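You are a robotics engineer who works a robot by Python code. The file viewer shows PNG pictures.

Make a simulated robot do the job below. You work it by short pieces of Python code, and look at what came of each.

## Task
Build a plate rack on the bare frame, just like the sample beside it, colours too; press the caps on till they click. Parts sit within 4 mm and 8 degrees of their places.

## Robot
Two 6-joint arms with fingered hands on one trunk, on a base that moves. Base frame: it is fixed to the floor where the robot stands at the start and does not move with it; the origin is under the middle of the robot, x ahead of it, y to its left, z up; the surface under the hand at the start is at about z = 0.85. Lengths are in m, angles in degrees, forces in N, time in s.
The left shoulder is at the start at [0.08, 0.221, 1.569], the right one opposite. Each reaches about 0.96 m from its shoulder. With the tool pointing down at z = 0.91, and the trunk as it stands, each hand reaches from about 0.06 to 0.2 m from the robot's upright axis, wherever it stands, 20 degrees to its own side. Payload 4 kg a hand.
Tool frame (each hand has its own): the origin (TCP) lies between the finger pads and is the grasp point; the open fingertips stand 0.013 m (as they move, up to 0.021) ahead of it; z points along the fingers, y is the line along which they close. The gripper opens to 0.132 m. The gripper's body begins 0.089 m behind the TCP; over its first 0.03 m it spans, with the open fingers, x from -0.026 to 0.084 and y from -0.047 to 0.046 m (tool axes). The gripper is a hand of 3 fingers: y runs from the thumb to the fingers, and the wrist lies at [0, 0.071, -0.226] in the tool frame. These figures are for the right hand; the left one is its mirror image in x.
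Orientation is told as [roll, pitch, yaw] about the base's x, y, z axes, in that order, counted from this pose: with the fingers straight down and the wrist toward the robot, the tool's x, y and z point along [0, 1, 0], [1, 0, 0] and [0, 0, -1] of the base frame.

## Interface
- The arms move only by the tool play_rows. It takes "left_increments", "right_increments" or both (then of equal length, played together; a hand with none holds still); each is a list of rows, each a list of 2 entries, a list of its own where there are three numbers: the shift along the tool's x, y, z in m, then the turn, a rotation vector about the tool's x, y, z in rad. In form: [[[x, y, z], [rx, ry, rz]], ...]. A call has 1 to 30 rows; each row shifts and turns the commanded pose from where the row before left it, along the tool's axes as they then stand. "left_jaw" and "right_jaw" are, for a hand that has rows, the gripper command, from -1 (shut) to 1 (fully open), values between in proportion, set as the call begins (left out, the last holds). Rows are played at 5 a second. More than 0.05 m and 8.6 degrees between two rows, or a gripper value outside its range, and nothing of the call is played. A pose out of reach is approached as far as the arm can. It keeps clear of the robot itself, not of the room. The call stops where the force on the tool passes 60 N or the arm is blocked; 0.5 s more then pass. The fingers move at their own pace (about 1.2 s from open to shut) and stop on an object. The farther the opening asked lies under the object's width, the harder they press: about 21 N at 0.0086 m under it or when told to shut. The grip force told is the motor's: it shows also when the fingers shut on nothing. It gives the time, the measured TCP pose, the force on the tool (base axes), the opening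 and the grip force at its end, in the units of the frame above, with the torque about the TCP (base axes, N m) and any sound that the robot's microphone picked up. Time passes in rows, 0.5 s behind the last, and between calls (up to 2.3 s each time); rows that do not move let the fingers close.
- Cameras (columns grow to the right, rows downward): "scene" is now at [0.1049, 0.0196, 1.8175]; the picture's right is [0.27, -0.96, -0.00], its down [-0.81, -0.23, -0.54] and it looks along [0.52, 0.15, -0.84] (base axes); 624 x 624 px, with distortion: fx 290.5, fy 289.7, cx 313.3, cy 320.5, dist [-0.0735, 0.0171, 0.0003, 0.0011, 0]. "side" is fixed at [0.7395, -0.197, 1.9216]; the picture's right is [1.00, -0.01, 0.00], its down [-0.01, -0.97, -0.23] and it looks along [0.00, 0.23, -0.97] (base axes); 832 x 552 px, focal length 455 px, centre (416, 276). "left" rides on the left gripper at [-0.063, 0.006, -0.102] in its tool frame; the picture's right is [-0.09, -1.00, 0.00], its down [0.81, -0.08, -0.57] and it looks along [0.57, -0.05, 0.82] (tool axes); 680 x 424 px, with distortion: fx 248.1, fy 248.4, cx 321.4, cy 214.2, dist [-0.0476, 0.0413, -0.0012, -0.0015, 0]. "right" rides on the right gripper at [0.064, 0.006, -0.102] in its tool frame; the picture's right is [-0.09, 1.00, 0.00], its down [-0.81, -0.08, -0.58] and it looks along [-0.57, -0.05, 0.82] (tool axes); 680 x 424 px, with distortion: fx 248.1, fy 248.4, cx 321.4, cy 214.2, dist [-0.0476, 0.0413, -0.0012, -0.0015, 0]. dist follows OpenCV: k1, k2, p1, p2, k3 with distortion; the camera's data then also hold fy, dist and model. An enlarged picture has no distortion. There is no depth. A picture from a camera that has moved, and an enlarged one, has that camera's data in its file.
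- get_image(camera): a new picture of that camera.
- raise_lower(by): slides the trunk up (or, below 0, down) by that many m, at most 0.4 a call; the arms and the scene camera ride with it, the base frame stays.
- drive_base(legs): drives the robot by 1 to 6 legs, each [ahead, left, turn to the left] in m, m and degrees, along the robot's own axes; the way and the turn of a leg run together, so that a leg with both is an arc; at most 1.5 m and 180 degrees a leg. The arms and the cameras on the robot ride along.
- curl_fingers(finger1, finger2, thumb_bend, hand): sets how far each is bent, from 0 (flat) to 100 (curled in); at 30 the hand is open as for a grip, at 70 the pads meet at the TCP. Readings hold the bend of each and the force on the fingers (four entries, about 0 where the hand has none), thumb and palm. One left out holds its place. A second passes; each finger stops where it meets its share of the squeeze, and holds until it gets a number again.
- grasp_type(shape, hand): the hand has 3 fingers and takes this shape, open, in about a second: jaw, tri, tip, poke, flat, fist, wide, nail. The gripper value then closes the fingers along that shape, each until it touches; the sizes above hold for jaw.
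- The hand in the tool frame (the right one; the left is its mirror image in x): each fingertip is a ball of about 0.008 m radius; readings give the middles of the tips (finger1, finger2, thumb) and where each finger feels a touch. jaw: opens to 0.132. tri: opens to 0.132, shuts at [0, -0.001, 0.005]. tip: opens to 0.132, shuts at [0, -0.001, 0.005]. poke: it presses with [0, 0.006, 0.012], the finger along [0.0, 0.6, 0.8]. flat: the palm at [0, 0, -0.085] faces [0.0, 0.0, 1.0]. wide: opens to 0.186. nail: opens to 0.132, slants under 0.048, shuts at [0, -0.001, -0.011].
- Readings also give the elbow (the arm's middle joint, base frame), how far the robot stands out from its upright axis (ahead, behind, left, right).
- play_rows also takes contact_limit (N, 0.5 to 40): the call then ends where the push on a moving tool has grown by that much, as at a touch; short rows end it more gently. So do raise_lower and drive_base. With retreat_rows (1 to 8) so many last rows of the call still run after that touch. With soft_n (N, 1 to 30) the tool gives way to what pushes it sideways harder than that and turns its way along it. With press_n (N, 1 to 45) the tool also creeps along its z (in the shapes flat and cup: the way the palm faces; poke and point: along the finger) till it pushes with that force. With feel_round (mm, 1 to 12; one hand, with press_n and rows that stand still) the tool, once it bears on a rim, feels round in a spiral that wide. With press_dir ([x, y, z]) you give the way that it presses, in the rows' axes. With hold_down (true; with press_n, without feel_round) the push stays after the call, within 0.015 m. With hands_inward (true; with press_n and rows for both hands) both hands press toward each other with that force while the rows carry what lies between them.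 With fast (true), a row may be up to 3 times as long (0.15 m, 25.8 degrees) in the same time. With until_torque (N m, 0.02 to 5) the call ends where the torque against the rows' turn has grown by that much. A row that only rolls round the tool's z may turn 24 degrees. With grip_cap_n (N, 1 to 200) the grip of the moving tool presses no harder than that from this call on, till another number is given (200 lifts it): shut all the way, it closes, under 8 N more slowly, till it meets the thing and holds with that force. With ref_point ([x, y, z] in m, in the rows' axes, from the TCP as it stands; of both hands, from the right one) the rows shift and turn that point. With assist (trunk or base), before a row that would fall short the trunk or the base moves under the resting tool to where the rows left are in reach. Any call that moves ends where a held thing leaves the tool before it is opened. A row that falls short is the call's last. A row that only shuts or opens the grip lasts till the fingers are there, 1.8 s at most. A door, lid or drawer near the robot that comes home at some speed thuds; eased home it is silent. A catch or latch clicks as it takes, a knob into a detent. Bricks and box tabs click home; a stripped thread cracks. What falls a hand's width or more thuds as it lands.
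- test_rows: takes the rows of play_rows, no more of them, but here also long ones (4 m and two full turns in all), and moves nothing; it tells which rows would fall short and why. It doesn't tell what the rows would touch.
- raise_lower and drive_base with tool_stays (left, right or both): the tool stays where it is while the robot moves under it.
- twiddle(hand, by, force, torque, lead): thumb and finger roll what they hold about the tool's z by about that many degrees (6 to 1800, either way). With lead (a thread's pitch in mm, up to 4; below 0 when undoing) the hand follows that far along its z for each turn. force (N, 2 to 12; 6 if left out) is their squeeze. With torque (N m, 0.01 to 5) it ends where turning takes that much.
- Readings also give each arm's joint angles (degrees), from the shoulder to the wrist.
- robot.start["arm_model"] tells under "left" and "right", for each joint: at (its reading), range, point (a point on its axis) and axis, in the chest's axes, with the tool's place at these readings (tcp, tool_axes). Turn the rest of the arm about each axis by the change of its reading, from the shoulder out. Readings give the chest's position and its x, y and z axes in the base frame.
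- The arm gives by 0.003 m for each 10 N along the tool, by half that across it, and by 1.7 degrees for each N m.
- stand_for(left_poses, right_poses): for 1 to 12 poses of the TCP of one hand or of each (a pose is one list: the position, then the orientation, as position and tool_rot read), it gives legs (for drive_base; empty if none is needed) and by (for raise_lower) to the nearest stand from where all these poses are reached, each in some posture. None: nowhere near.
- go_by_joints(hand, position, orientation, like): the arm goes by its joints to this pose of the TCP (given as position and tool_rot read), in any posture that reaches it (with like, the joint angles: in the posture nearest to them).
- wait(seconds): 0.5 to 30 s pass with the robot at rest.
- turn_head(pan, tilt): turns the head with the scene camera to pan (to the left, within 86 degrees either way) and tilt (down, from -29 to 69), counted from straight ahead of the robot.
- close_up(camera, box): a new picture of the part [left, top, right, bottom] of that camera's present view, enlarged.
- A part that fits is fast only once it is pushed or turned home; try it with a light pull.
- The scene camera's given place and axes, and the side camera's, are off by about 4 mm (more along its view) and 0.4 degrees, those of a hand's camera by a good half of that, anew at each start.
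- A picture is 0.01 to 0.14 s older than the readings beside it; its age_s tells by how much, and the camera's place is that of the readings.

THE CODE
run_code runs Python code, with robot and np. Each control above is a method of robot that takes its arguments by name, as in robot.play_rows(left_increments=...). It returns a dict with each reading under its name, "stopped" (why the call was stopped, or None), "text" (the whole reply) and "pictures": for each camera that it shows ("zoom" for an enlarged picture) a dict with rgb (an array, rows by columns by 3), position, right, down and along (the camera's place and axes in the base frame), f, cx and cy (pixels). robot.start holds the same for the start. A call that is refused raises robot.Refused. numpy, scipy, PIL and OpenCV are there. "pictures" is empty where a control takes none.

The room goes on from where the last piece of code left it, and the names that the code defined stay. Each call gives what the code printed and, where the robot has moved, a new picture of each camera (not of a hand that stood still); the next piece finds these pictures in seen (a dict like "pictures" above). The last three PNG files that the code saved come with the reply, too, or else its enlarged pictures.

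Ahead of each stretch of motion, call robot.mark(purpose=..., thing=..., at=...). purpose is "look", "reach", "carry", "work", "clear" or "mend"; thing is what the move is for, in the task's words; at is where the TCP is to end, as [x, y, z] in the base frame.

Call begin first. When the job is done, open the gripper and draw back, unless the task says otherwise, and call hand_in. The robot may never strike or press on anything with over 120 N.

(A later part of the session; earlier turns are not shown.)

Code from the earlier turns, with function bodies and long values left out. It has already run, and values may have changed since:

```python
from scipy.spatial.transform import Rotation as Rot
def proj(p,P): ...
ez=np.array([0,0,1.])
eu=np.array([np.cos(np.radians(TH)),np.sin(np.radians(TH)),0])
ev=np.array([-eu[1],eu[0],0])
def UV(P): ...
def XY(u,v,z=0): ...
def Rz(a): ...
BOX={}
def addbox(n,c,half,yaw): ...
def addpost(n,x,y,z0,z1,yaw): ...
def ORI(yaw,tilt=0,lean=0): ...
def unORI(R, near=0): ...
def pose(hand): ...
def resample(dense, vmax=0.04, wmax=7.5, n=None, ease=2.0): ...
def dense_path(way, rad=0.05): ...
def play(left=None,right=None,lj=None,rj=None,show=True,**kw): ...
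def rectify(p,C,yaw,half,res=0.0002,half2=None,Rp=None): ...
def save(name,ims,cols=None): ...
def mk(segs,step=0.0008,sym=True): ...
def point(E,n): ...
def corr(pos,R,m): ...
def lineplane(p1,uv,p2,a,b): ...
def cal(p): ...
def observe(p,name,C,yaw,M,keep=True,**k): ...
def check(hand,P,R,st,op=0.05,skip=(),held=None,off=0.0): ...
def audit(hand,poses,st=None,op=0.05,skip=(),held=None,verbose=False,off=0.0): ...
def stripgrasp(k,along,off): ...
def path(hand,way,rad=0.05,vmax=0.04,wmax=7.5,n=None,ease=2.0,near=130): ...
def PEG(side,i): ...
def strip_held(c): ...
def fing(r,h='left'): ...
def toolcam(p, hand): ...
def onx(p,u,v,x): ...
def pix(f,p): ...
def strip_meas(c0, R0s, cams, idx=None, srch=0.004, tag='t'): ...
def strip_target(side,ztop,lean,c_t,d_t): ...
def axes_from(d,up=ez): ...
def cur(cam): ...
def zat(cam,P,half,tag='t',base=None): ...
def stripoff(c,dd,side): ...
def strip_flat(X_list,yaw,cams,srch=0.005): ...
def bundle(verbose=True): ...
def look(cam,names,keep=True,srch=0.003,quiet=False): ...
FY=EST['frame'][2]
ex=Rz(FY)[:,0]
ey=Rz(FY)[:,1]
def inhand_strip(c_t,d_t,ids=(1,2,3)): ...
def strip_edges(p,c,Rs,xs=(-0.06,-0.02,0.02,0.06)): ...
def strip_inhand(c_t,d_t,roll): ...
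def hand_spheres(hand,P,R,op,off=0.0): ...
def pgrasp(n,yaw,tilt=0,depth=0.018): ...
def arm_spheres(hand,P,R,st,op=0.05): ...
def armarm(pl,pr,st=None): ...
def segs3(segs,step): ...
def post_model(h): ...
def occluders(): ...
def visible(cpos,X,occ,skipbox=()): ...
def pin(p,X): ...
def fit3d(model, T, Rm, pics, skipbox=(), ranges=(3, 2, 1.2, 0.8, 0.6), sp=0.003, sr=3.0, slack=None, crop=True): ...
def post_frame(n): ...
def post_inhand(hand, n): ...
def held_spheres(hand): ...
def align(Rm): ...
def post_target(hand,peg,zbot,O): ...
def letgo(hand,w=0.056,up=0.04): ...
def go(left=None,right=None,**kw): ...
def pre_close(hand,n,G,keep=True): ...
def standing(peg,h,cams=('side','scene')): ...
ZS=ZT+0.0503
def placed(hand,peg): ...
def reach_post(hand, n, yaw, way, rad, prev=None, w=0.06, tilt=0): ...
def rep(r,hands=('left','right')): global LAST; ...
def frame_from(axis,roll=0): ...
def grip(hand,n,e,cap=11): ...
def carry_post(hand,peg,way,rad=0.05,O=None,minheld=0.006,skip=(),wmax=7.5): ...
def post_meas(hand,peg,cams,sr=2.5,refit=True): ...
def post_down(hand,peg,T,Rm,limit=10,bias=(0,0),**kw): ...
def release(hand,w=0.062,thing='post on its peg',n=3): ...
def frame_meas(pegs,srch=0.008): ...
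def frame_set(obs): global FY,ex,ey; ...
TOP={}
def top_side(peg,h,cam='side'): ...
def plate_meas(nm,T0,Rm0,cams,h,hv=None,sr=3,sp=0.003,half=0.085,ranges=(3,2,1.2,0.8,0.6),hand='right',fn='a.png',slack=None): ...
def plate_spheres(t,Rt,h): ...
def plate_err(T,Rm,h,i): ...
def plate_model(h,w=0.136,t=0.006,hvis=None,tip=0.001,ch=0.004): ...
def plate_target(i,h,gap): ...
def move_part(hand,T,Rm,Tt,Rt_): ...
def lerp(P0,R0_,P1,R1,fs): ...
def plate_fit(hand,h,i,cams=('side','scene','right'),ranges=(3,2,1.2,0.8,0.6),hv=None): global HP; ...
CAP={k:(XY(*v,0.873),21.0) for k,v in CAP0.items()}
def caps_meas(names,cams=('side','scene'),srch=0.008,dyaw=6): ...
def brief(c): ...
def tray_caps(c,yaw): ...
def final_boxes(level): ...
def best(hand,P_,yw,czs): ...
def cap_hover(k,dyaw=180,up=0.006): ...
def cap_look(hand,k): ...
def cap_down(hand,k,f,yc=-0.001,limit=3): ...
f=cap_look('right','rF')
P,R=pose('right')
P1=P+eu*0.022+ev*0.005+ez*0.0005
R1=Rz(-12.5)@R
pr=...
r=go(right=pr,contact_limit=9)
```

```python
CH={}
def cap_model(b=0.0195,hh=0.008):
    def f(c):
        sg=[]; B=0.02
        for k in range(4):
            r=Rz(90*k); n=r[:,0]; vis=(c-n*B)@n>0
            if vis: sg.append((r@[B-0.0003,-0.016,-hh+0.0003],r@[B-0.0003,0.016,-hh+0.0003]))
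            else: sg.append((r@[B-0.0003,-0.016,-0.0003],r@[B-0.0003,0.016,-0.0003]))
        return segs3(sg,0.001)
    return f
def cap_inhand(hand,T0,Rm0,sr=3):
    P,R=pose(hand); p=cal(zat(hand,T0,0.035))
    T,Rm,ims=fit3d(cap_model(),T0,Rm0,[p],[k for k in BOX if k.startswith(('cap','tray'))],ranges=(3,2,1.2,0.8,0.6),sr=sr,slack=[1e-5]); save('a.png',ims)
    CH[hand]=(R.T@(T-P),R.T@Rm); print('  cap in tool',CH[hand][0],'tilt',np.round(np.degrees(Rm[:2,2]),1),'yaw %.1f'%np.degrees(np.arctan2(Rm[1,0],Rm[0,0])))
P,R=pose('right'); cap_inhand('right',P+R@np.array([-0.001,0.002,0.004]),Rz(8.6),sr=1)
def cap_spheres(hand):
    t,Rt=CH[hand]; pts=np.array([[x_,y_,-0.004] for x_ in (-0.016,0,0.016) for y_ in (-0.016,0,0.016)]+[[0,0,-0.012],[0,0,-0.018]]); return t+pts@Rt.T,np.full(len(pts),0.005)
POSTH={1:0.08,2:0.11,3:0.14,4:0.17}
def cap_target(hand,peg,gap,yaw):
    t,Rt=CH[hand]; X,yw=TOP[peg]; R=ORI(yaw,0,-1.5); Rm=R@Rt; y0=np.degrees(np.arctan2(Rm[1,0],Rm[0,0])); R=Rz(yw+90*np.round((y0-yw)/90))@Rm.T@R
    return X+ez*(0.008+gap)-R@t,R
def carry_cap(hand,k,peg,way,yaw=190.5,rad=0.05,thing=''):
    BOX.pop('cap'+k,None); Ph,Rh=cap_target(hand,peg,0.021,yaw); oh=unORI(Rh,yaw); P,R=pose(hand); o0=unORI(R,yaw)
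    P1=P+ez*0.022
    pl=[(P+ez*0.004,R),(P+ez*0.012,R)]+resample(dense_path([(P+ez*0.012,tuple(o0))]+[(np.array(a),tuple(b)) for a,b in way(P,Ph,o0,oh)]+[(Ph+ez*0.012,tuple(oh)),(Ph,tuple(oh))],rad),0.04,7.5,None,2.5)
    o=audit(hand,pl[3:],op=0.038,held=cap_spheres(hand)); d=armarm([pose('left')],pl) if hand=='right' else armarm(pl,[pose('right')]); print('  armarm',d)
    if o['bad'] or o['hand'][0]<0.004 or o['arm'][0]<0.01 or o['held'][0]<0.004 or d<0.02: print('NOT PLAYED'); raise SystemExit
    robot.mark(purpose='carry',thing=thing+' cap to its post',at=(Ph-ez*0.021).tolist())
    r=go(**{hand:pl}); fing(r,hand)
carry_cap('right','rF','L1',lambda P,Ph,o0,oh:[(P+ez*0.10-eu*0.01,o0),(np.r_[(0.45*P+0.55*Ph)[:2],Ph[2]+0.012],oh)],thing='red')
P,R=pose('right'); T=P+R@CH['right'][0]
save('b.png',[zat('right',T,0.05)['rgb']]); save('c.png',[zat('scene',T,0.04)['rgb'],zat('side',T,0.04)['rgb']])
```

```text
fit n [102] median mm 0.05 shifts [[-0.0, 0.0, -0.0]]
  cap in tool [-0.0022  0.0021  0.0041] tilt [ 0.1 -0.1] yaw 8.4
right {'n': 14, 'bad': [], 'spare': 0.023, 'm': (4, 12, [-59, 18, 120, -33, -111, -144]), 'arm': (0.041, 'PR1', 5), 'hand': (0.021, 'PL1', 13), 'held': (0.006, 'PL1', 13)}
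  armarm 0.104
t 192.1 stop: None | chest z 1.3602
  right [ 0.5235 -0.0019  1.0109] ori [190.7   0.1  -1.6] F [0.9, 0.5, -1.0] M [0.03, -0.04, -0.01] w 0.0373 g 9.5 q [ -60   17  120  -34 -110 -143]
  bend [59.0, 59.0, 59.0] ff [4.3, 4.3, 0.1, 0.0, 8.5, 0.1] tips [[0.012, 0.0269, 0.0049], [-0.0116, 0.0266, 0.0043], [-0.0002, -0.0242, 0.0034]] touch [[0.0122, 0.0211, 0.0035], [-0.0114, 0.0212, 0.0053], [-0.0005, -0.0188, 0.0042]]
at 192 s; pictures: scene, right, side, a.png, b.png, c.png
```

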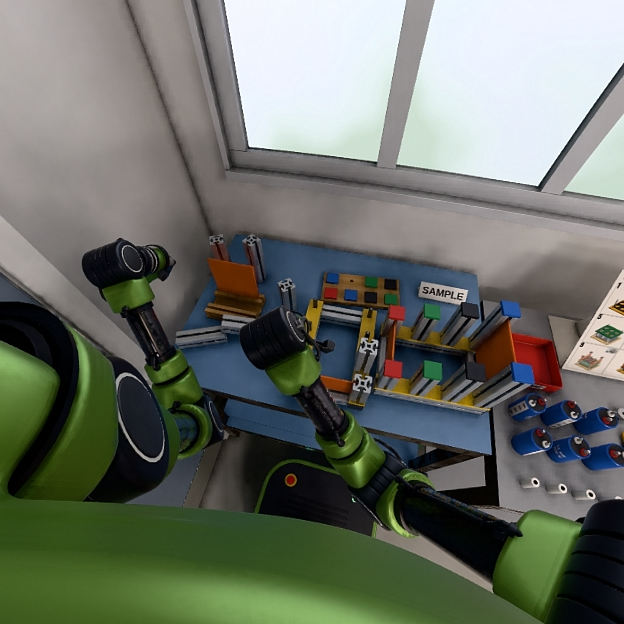

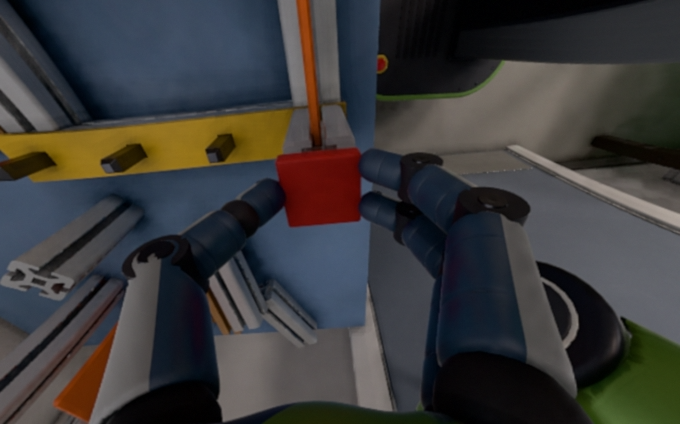

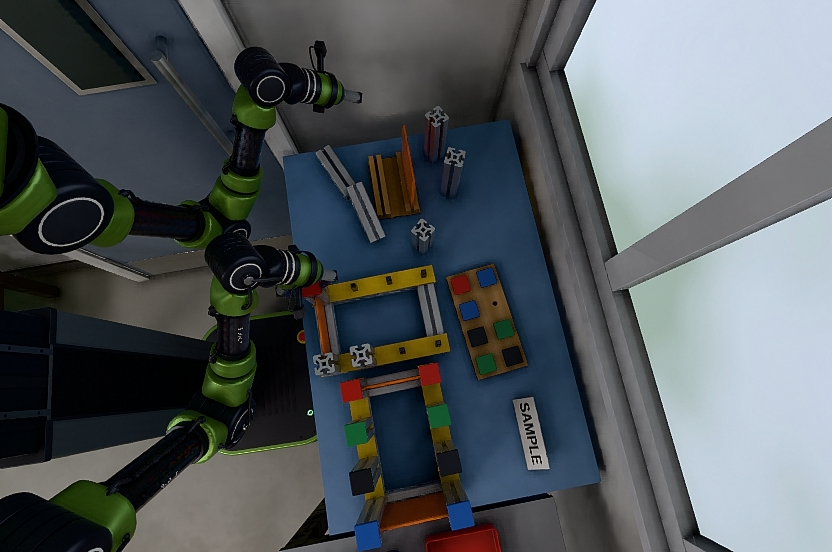

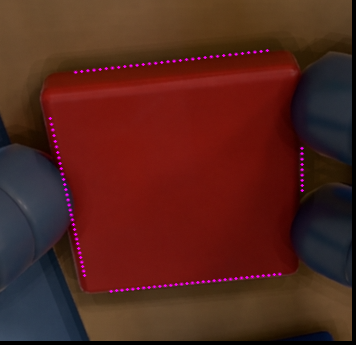

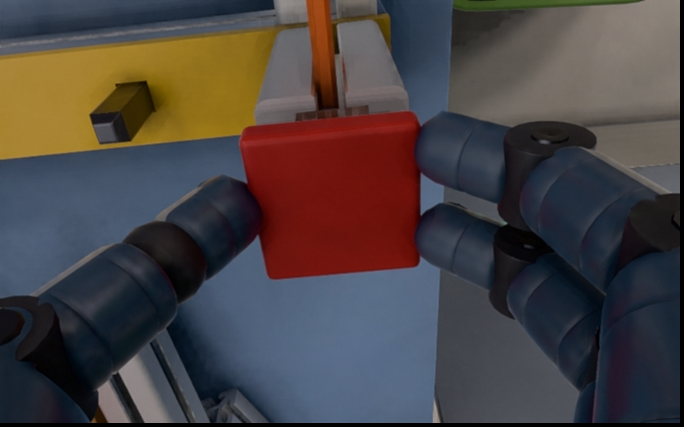

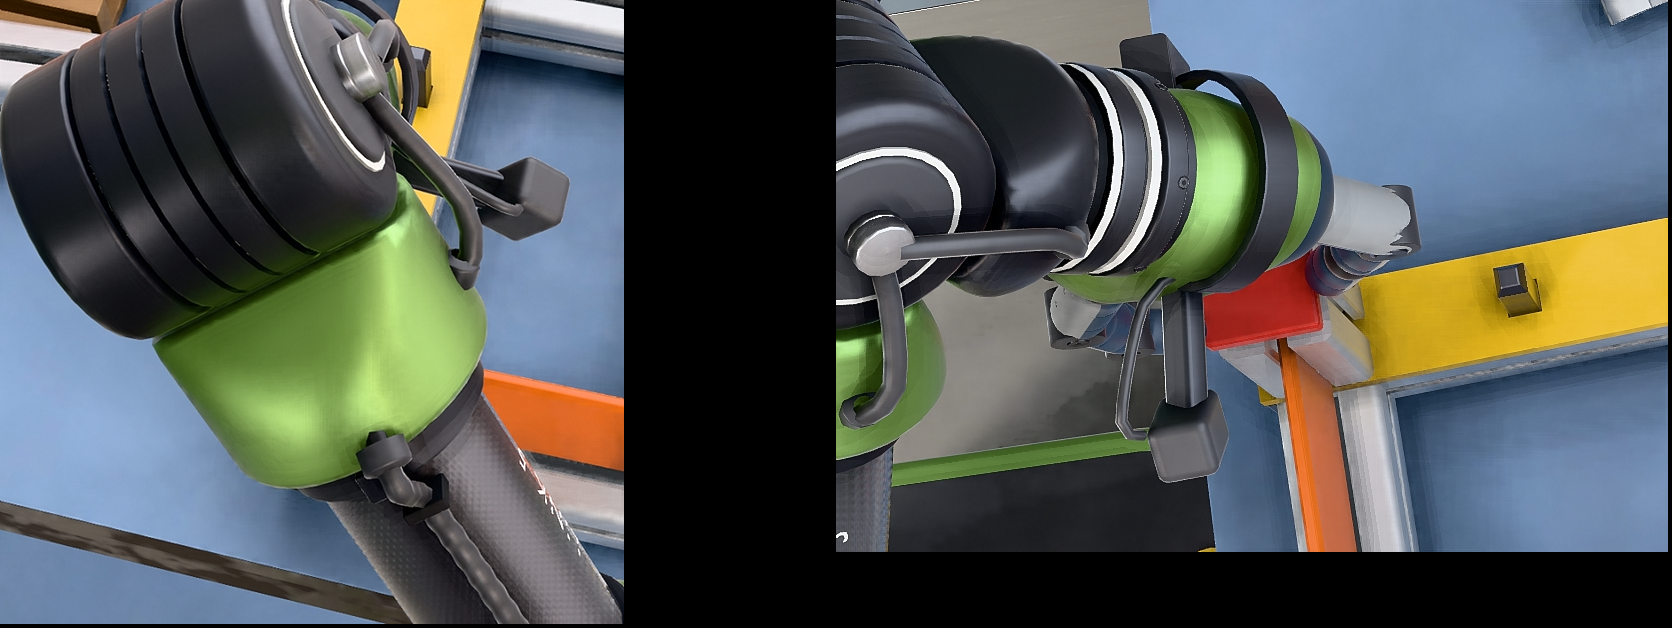

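```python
def cap_vs_post(hand,peg,sr=2):
    P,R=pose(hand); t,Rt=CH[hand]; T,Rm=P+R@t,R@Rt; X,yw=TOP[peg]; h=POSTH[int(peg[1])]
    p=cal(zat(hand,T-ez*0.025,0.045)); sk=[k for k in BOX if k.startswith(('cap','tray'))]
    T,Rm,ims=fit3d(cap_model(),T,Rm,[p],sk,ranges=(2.5,1.5,0.8,0.6),sr=sr,slack=[1e-5]); CH[hand]=(R.T@(T-P),R.T@Rm)
    BOX['tmp']=(T-Rm[:,2]*0.004,np.array([0.021,0.021,0.005]),Rm)
    try:
        def pm(c):
            a,b=post_model(h)(c); k=a[:,2]>-0.075; return a[k],b[k]
        Xp,Rp,im2=fit3d(pm,X,Rz(yw),[p],('P'+peg,),ranges=(3,2,1.2,0.8,0.6),sr=0.4,sp=0.003,slack=[1e-5])
    finally: BOX.pop('tmp')
    save('a.png',ims+im2)
    d0=Xp-p['position']; Xq=p['position']+d0*(X[2]-p['position'][2])/d0[2]
    S=T-Rm[:,2]*0.018; d=S-Xp; a=np.degrees(Rot.from_matrix(Rm@Rz(-(yw+90*np.round((np.degrees(np.arctan2(Rm[1,0],Rm[0,0]))-yw)/90)))).as_rotvec())
    print('  post seen',np.round((Xp-X)*1e3,1),'| stub off along/across',np.round(np.array([d@ex,d@ey])*1e3,2),'gap %.1f'%((T[2]-0.008-Xp[2])*1e3),'rot',np.round([a@ex,a@ey,a[2]],1),'in tool',CH[hand][0])
    return T,Rm,Xp
T,Rm,Xp=cap_vs_post('right','L1')
uv=proj(cal(cur('left')),T)[0]; print(uv)
save('b.png',[zat('left',T,0.04)['rgb']]); 
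p=cal(zat('side',XY(0.912,-0.162,0.865),0.02)); save('c.png',[rectify(p,XY(0.912,-0.162,0.865),16,0.02,0.0001)])
p=cal(zat('side',T,0.03)); Ts,Rs,ims=fit3d(cap_model(),T,Rm,[p],(),sr=0.3,sp=0.002); d=Ts-TOP['L1'][0]; print('side: cap off',np.round(np.array([d@ex,d@ey,d[2]-0.008])*1e3,2))
```

```text
fit n [97] median mm 0.04 shifts [[0.0, -0.0, 0.0]]
  fit n [146] median mm 0.05 shifts [[-0.0, 0.0, 0.0]]
  post seen [-0.8  0.8  0.7] | stub off along/across [ 0.89 -0.01] gap 16.3 rot [-0.9 -0.1 -0.8] in tool [-0.0016  0.0017  0.004 ]
[ 300.9603 1102.2487]
  fit n [41] median mm 0.03 shifts [[0.0, -0.0, -0.0]]
side: cap off [ 0.61  0.08 16.7 ]
at 192 s; pictures: a.png, b.png, c.png
```

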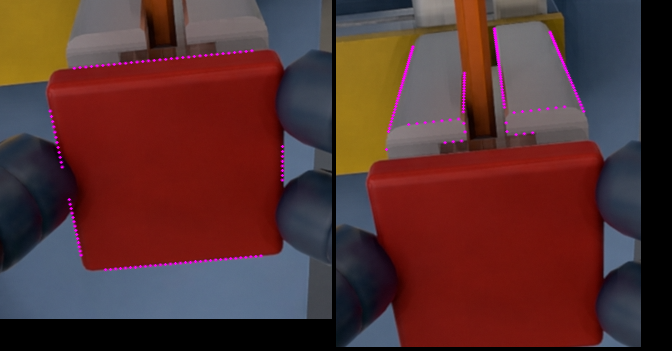

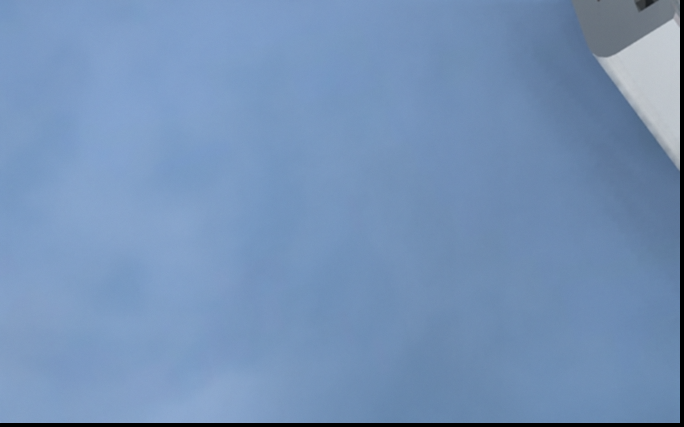

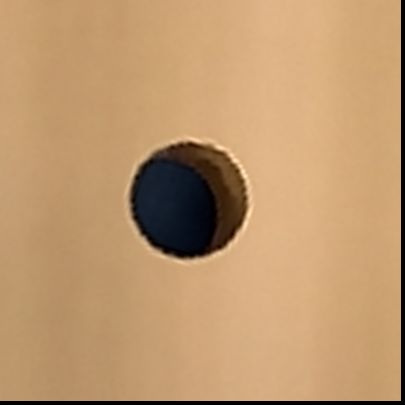

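```python
def cap_lower(hand,peg,T,Rm,Xp,limit=4,extra=0.002):
    P,R=pose(hand); yw=TOP[peg][1]; y0=np.degrees(np.arctan2(Rm[1,0],Rm[0,0])); Rt_=Rz(yw+90*np.round((y0-yw)/90))
    gap=T[2]-0.008-Xp[2]; P1,R1=move_part(hand,T,Rm,np.r_[Xp[:2],T[2]],Rt_)
    ds=[0.0005,0.002]+list(np.arange(0.005,gap+extra,0.003))+[gap+extra]
    r=play(**{hand:[(P1-ez*d,R1) for d in ds]},contact_limit=limit); fing(r,hand); print('  down %.1f of %.1f'%((P-pose(hand)[0])[2]*1e3,gap*1e3)); return r
r=cap_lower('right','L1',T,Rm,Xp); print([ (k,v) for k,v in r.items() if 'sound' in k])
T,Rm,Xp=cap_vs_post('right','L1')
```

```text
t 193.9 stop: None | chest z 1.3603
  right [ 0.5235 -0.0025  0.9945] ori [191.5  -0.8  -1.4] F [-0.8, 0.0, 1.5] M [-0.02, 0.02, 0.01] w 0.0373 g 10.6 q [ -60   15  120  -32 -107 -141]
  bend [59.0, 59.0, 59.0] ff [4.5, 4.5, 0.1, 0.0, 8.8, 0.1] tips [[0.012, 0.0269, 0.0049], [-0.0116, 0.0266, 0.0043], [-0.0002, -0.0242, 0.0034]] touch [[0.012, 0.0207, 0.0039], [-0.0114, 0.0211, 0.0053], [-0.0002, -0.0195, 0.004]]
  down 16.4 of 16.3
[]
  fit n [94] median mm 0.06 shifts [[0.0, -0.0, 0.0]]
  fit n [112] median mm 0.06 shifts [[-0.0, 0.0, -0.0]]
  post seen [-0.4  0.3 -0. ] | stub off along/across [ 0.24 -0.57] gap 2.3 rot [ 1.  -0.   0.2] in tool [-0.0004  0.002   0.0023]
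at 194 s; pictures: scene, right, side, a.png
```

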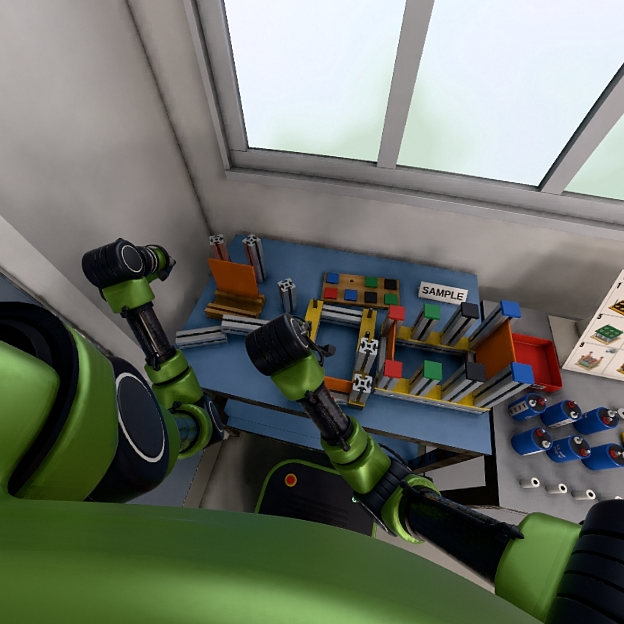

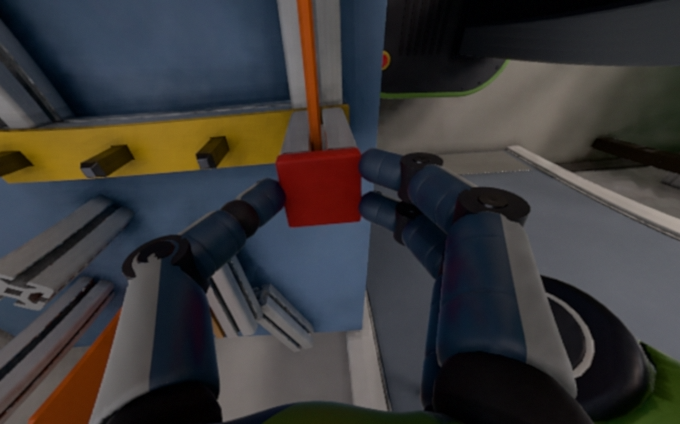

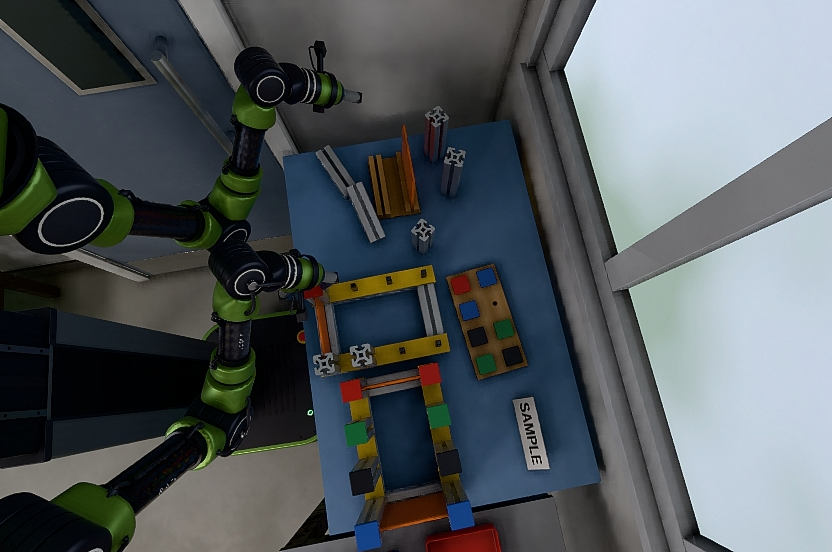

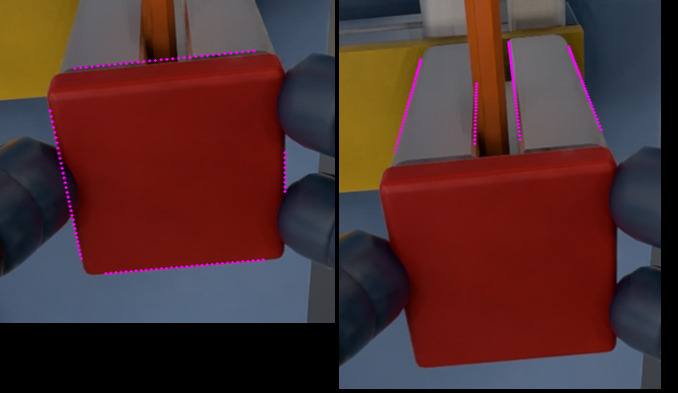

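```python
P,R=pose('right'); robot.mark(purpose='work',thing='press the red cap till it clicks',at=(P-ez*0.003).tolist())
r=play(right=[(P,R)]*4,grip_cap_n=200,press_n=16); fing(r,'right'); print([l for l in r['text'].split('\n') if not l.startswith(('left','right_j','right_e'))])
save('b.png',[zat('right',P,0.035)['rgb']])
```

```text
t 194.9 stop: None | chest z 1.3602
  right [ 0.5222 -0.0042  0.9914] ori [191.6  -1.   -1.4] F [-1.6, -0.5, 15.2] M [-0.02, 0.09, 0.0] w 0.0371 g 21.4 q [ -60   14  120  -32 -107 -141]
  extra {'heard': 'snap'}
  bend [59.0, 59.0, 60.0] ff [11.2, 11.0, 0.0, 0.0, 21.1, 0.0] tips [[0.0121, 0.0279, 0.0033], [-0.0127, 0.0255, 0.005], [-0.0002, -0.024, 0.0033]] touch [[0.0122, 0.0215, 0.0041], [-0.0104, 0.0202, 0.0037], [-0.0001, -0.0186, 0.0022]]
['time_s: 194.9', 'right_position: [0.5222, -0.0042, 0.9914]', 'right_tool_rot: [-1.0, -1.4, -168.4]', 'right_ft_force: [-1.6, -0.5, 15.2]', 'right_mean force: [-0.78, 0.16, 9.94]', 'right_moment: [-0.02, 0.09, 0.0]', 'right_grip_width: 0.0371', 'right_finger_force: 21.4', 'right_shape: jaw', 'right_bend: [59.0, 59.0, 60.0]', 'right_finger forces: [11.2, 11.0, 0.0, 0.0, 21.1, 0.0]', 'right_fingertips: [[0.0121, 0.0279, 0.0033], [-0.0127, 0.0255, 0.005], [-0.0002, -0.024, 0.0033]]', 'right_touch: [[0.0122, 0.0215, 0.0041], [-0.0104, 0.0202, 0.0037], [-0.0001, -0.0186, 0.0022]]', "right joints allow a turn about the tool's z of: [20.0, -40.0]", 'trunk travel left (down, up): [-0.613, 0.227]', 'robot x, y, heading: [0.194, -0.1808, 7.3]', 'stands out: [0.514, 0.29, 0.578, 0.317]', 'chest position: [0.1969, -0.1801, 1.3602]', 'chest axes: [[0.9914, 0.1306, -0.0006], [-0.1306, 0.9914, -0.0011], [0.0005, 0.0012, 1.0]]', 'head pan, tilt: [15.7, 57.3]', 'heard: snap', 'stops so far: 1']
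at 195 s; pictures: scene, side, b.png
```

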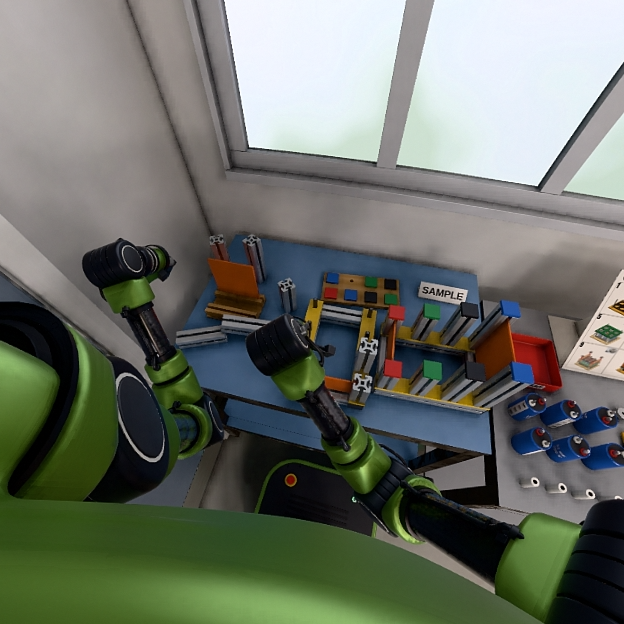

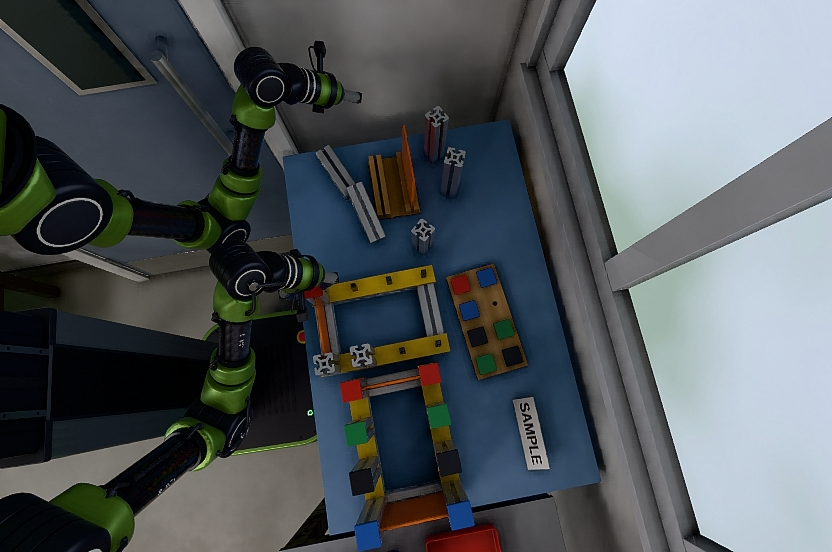

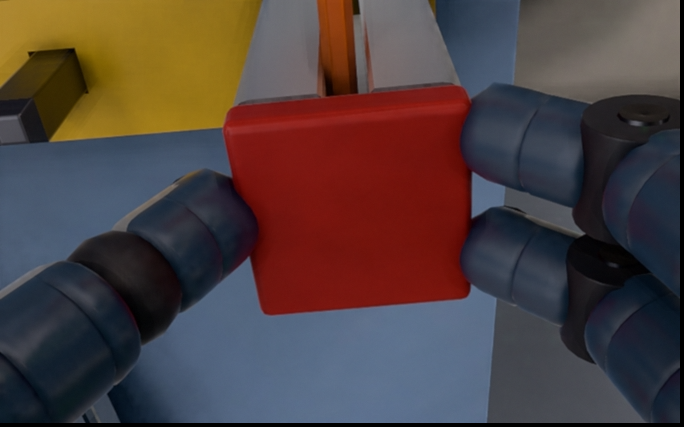

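```python
P,R=pose('right'); robot.mark(purpose='work',thing='light pull on the red cap',at=(P+ez*0.004).tolist())
i0=zat('right',P+ez*-0.03,0.05)['rgb']
r=play(right=[(P+ez*0.002,R),(P+ez*0.004,R)],grip_cap_n=12); fing(r,'right')
i1=zat('right',pose('right')[0]+ez*-0.03,0.05)['rgb']; save('b.png',[i0,i1])
```

```text
t 195.9 stop: None | chest z 1.36
  right [ 0.5239 -0.0028  0.9923] ori [191.6  -0.9  -1.5] F [-1.9, -1.2, 7.9] M [-0.02, 0.02, 0.01] w 0.0373 g 12.5 q [ -60   15  120  -32 -107 -141]
  bend [59.0, 59.0, 60.0] ff [6.5, 7.6, 0.0, 0.1, 12.0, 0.1] tips [[0.0121, 0.0279, 0.0033], [-0.0119, 0.0274, 0.0048], [-0.0002, -0.025, 0.0028]] touch [[0.0125, 0.021, 0.0042], [-0.0112, 0.0203, 0.0036], [-0.0004, -0.019, 0.0048]]
at 196 s; pictures: scene, side, b.png
```

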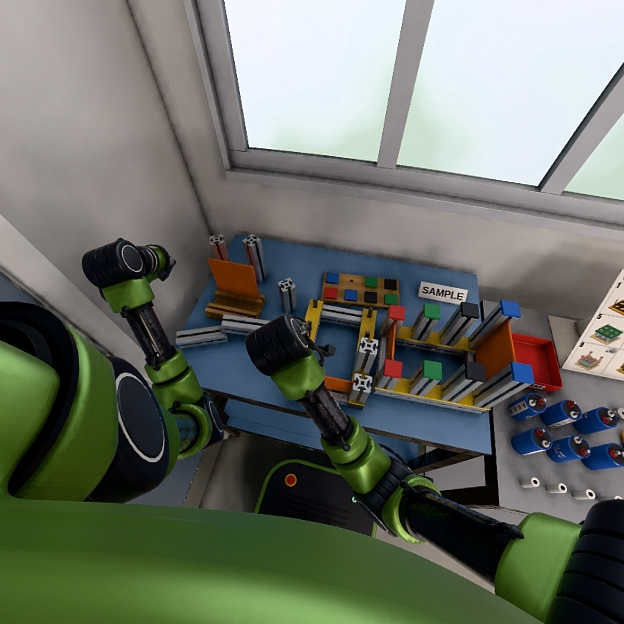

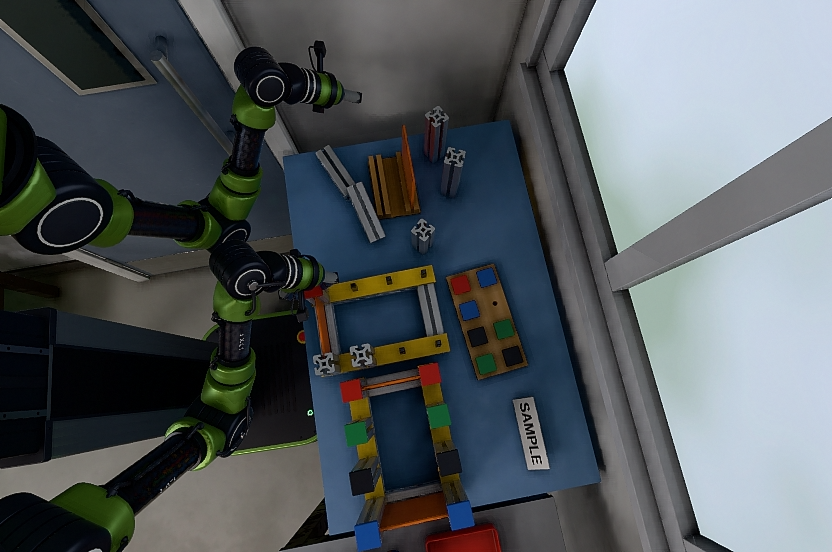

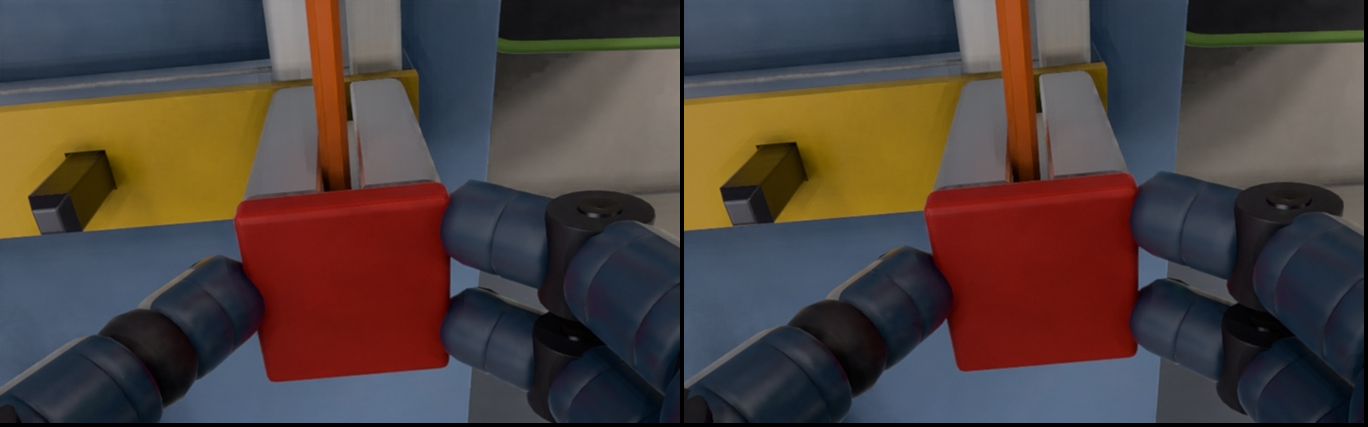

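```python
P,R=pose('right')
r=play(right=[(P+ez*0.004,R),(P+ez*0.007,R)]); fing(r,'right')
i2=zat('right',pose('right')[0]+ez*-0.03,0.05)['rgb']; save('b.png',[i1,i2])
```

```text
t 197.0 stop: None | chest z 1.3608
  right [ 0.5227 -0.0027  0.9976] ori [191.6  -0.9  -1.5] F [0.0, -0.1, -1.2] M [-0.01, 0.03, 0.0] w 0.0377 g 11.7 q [ -60   15  120  -32 -108 -142]
  bend [59.0, 59.0, 60.0] ff [5.9, 5.6, 0.0, 0.1, 10.9, 0.1] tips [[0.0119, 0.0274, 0.0045], [-0.0121, 0.0259, 0.0041], [-0.0009, -0.0247, 0.0038]] touch [[0.0121, 0.0207, 0.0048], [-0.0109, 0.0203, 0.0036], [-0.0004, -0.0193, 0.0039]]
at 197 s; pictures: scene, right, side, b.png
```

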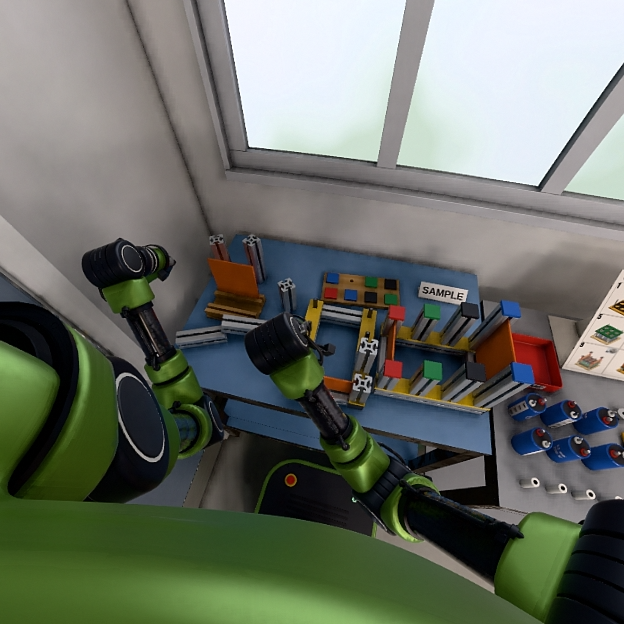

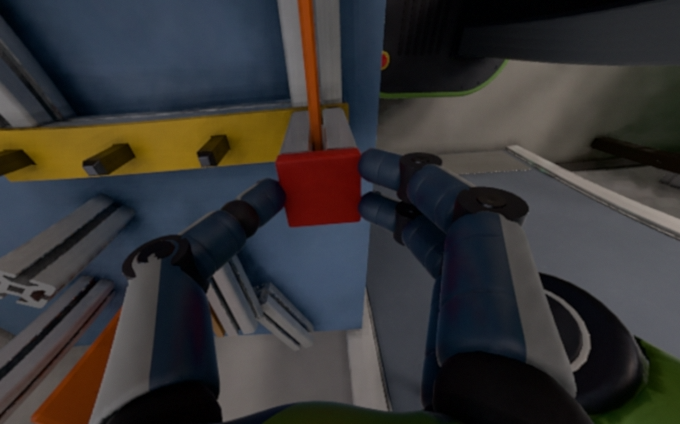

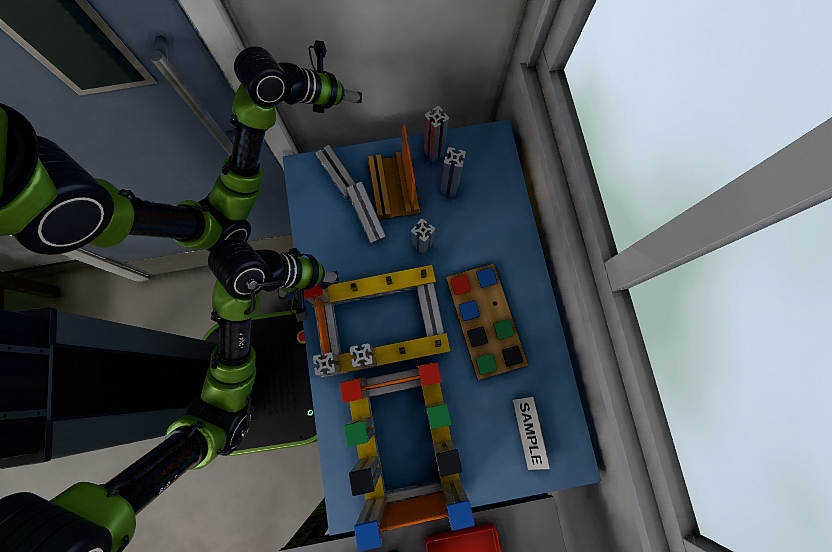

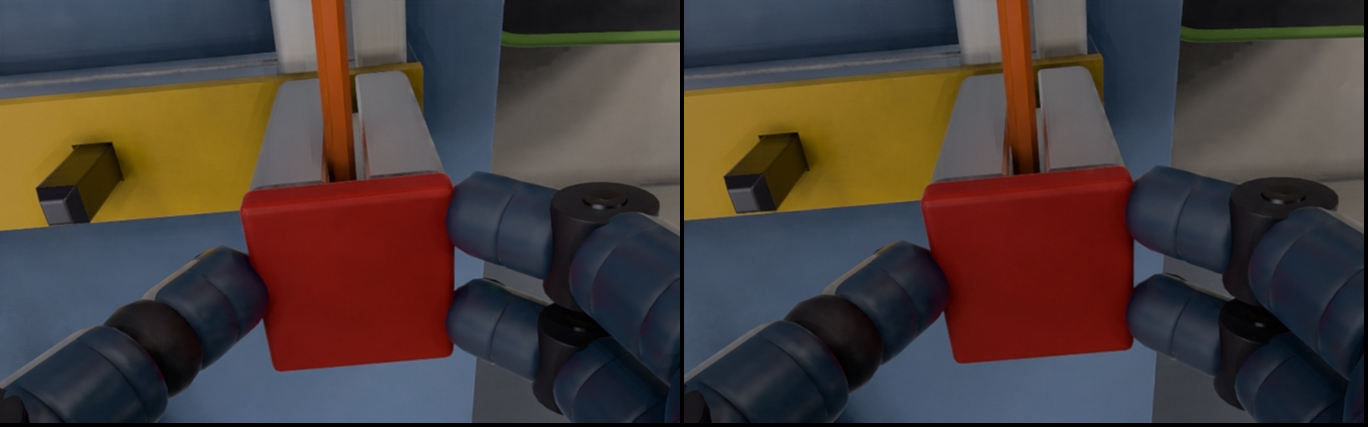

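```python
P,R=pose('right')
r=play(right=[(P-ez*0.004,R)]); 
X=PEG('L',1); addpost('PL1',X[0],X[1],ZS,ZS+0.088,FY)
cp=tray_caps((0.883,-0.198),16)
CAP.pop('rF')
for k in CAP: CAP[k]=(cp[k],17.0)
caps_meas(list(CAP),srch=0.008,dyaw=7)
for k in CAP: addbox('cap'+k,CAP[k][0]-ez*0.004,[0.02,0.02,0.004],CAP[k][1])
A_=np.array([cp[k][:2] for k in CAP]);B_=np.array([CAP[k][0][:2] for k in CAP]); a,b=A_-A_.mean(0),B_-B_.mean(0); th=np.degrees(np.arctan2((a[:,0]*b[:,1]-a[:,1]*b[:,0]).sum(),(a*b).sum()))
c=XY(0.883,-0.198,0.858)+np.r_[B_.mean(0)-A_.mean(0),0]; print(UV(c),16+th); BOX['tray']=(c,np.array([0.06,0.124,0.007]),Rz(16+th))
```

```text
t 198.1 stop: None | chest z 1.3609
  right [ 0.5228 -0.0026  0.9936] ori [191.6  -0.9  -1.5] F [-2.0, -0.6, 2.5] M [-0.08, 0.01, 0.03] w 0.0377 g 12.0 q [ -60   15  120  -32 -107 -141]
rN [ 0.8381 -0.1071  0.8738] [0.0003, 0.0003] [15.7 16.1] side only [ 0.8382 -0.1071  0.873 ]
bN [ 0.8465 -0.1701  0.8742] [0.0005, 0.0005] [15.5 15.6] side only [ 0.8466 -0.1704  0.873 ]
kN [ 0.8547 -0.2332  0.873 ] [0.0003, 0.0003] [15.5 15.6] side only [ 0.8547 -0.2334  0.873 ]
gN [ 0.8615 -0.2965  0.8726] [0.0004, 0.0004] [15.4 15.3] side only [ 0.8614 -0.2967  0.873 ]
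bF [ 0.9034 -0.0993  0.8721] [0.0004, 0.0004] [15.7 15.8] side only [ 0.9032 -0.0998  0.873 ]
gF [ 0.9177 -0.2261  0.8725] [0.0004, 0.0004] [15.4 15.4] side only [ 0.9175 -0.2265  0.873 ]
kF [ 0.9244 -0.2892  0.8725] [0.0005, 0.0005] [15.5 15.5] side only [ 0.9242 -0.2896  0.873 ]
[ 0.8819 -0.1982  0.858 ] 15.543729861361117
at 198 s; pictures: scene, right, side, a.png
```

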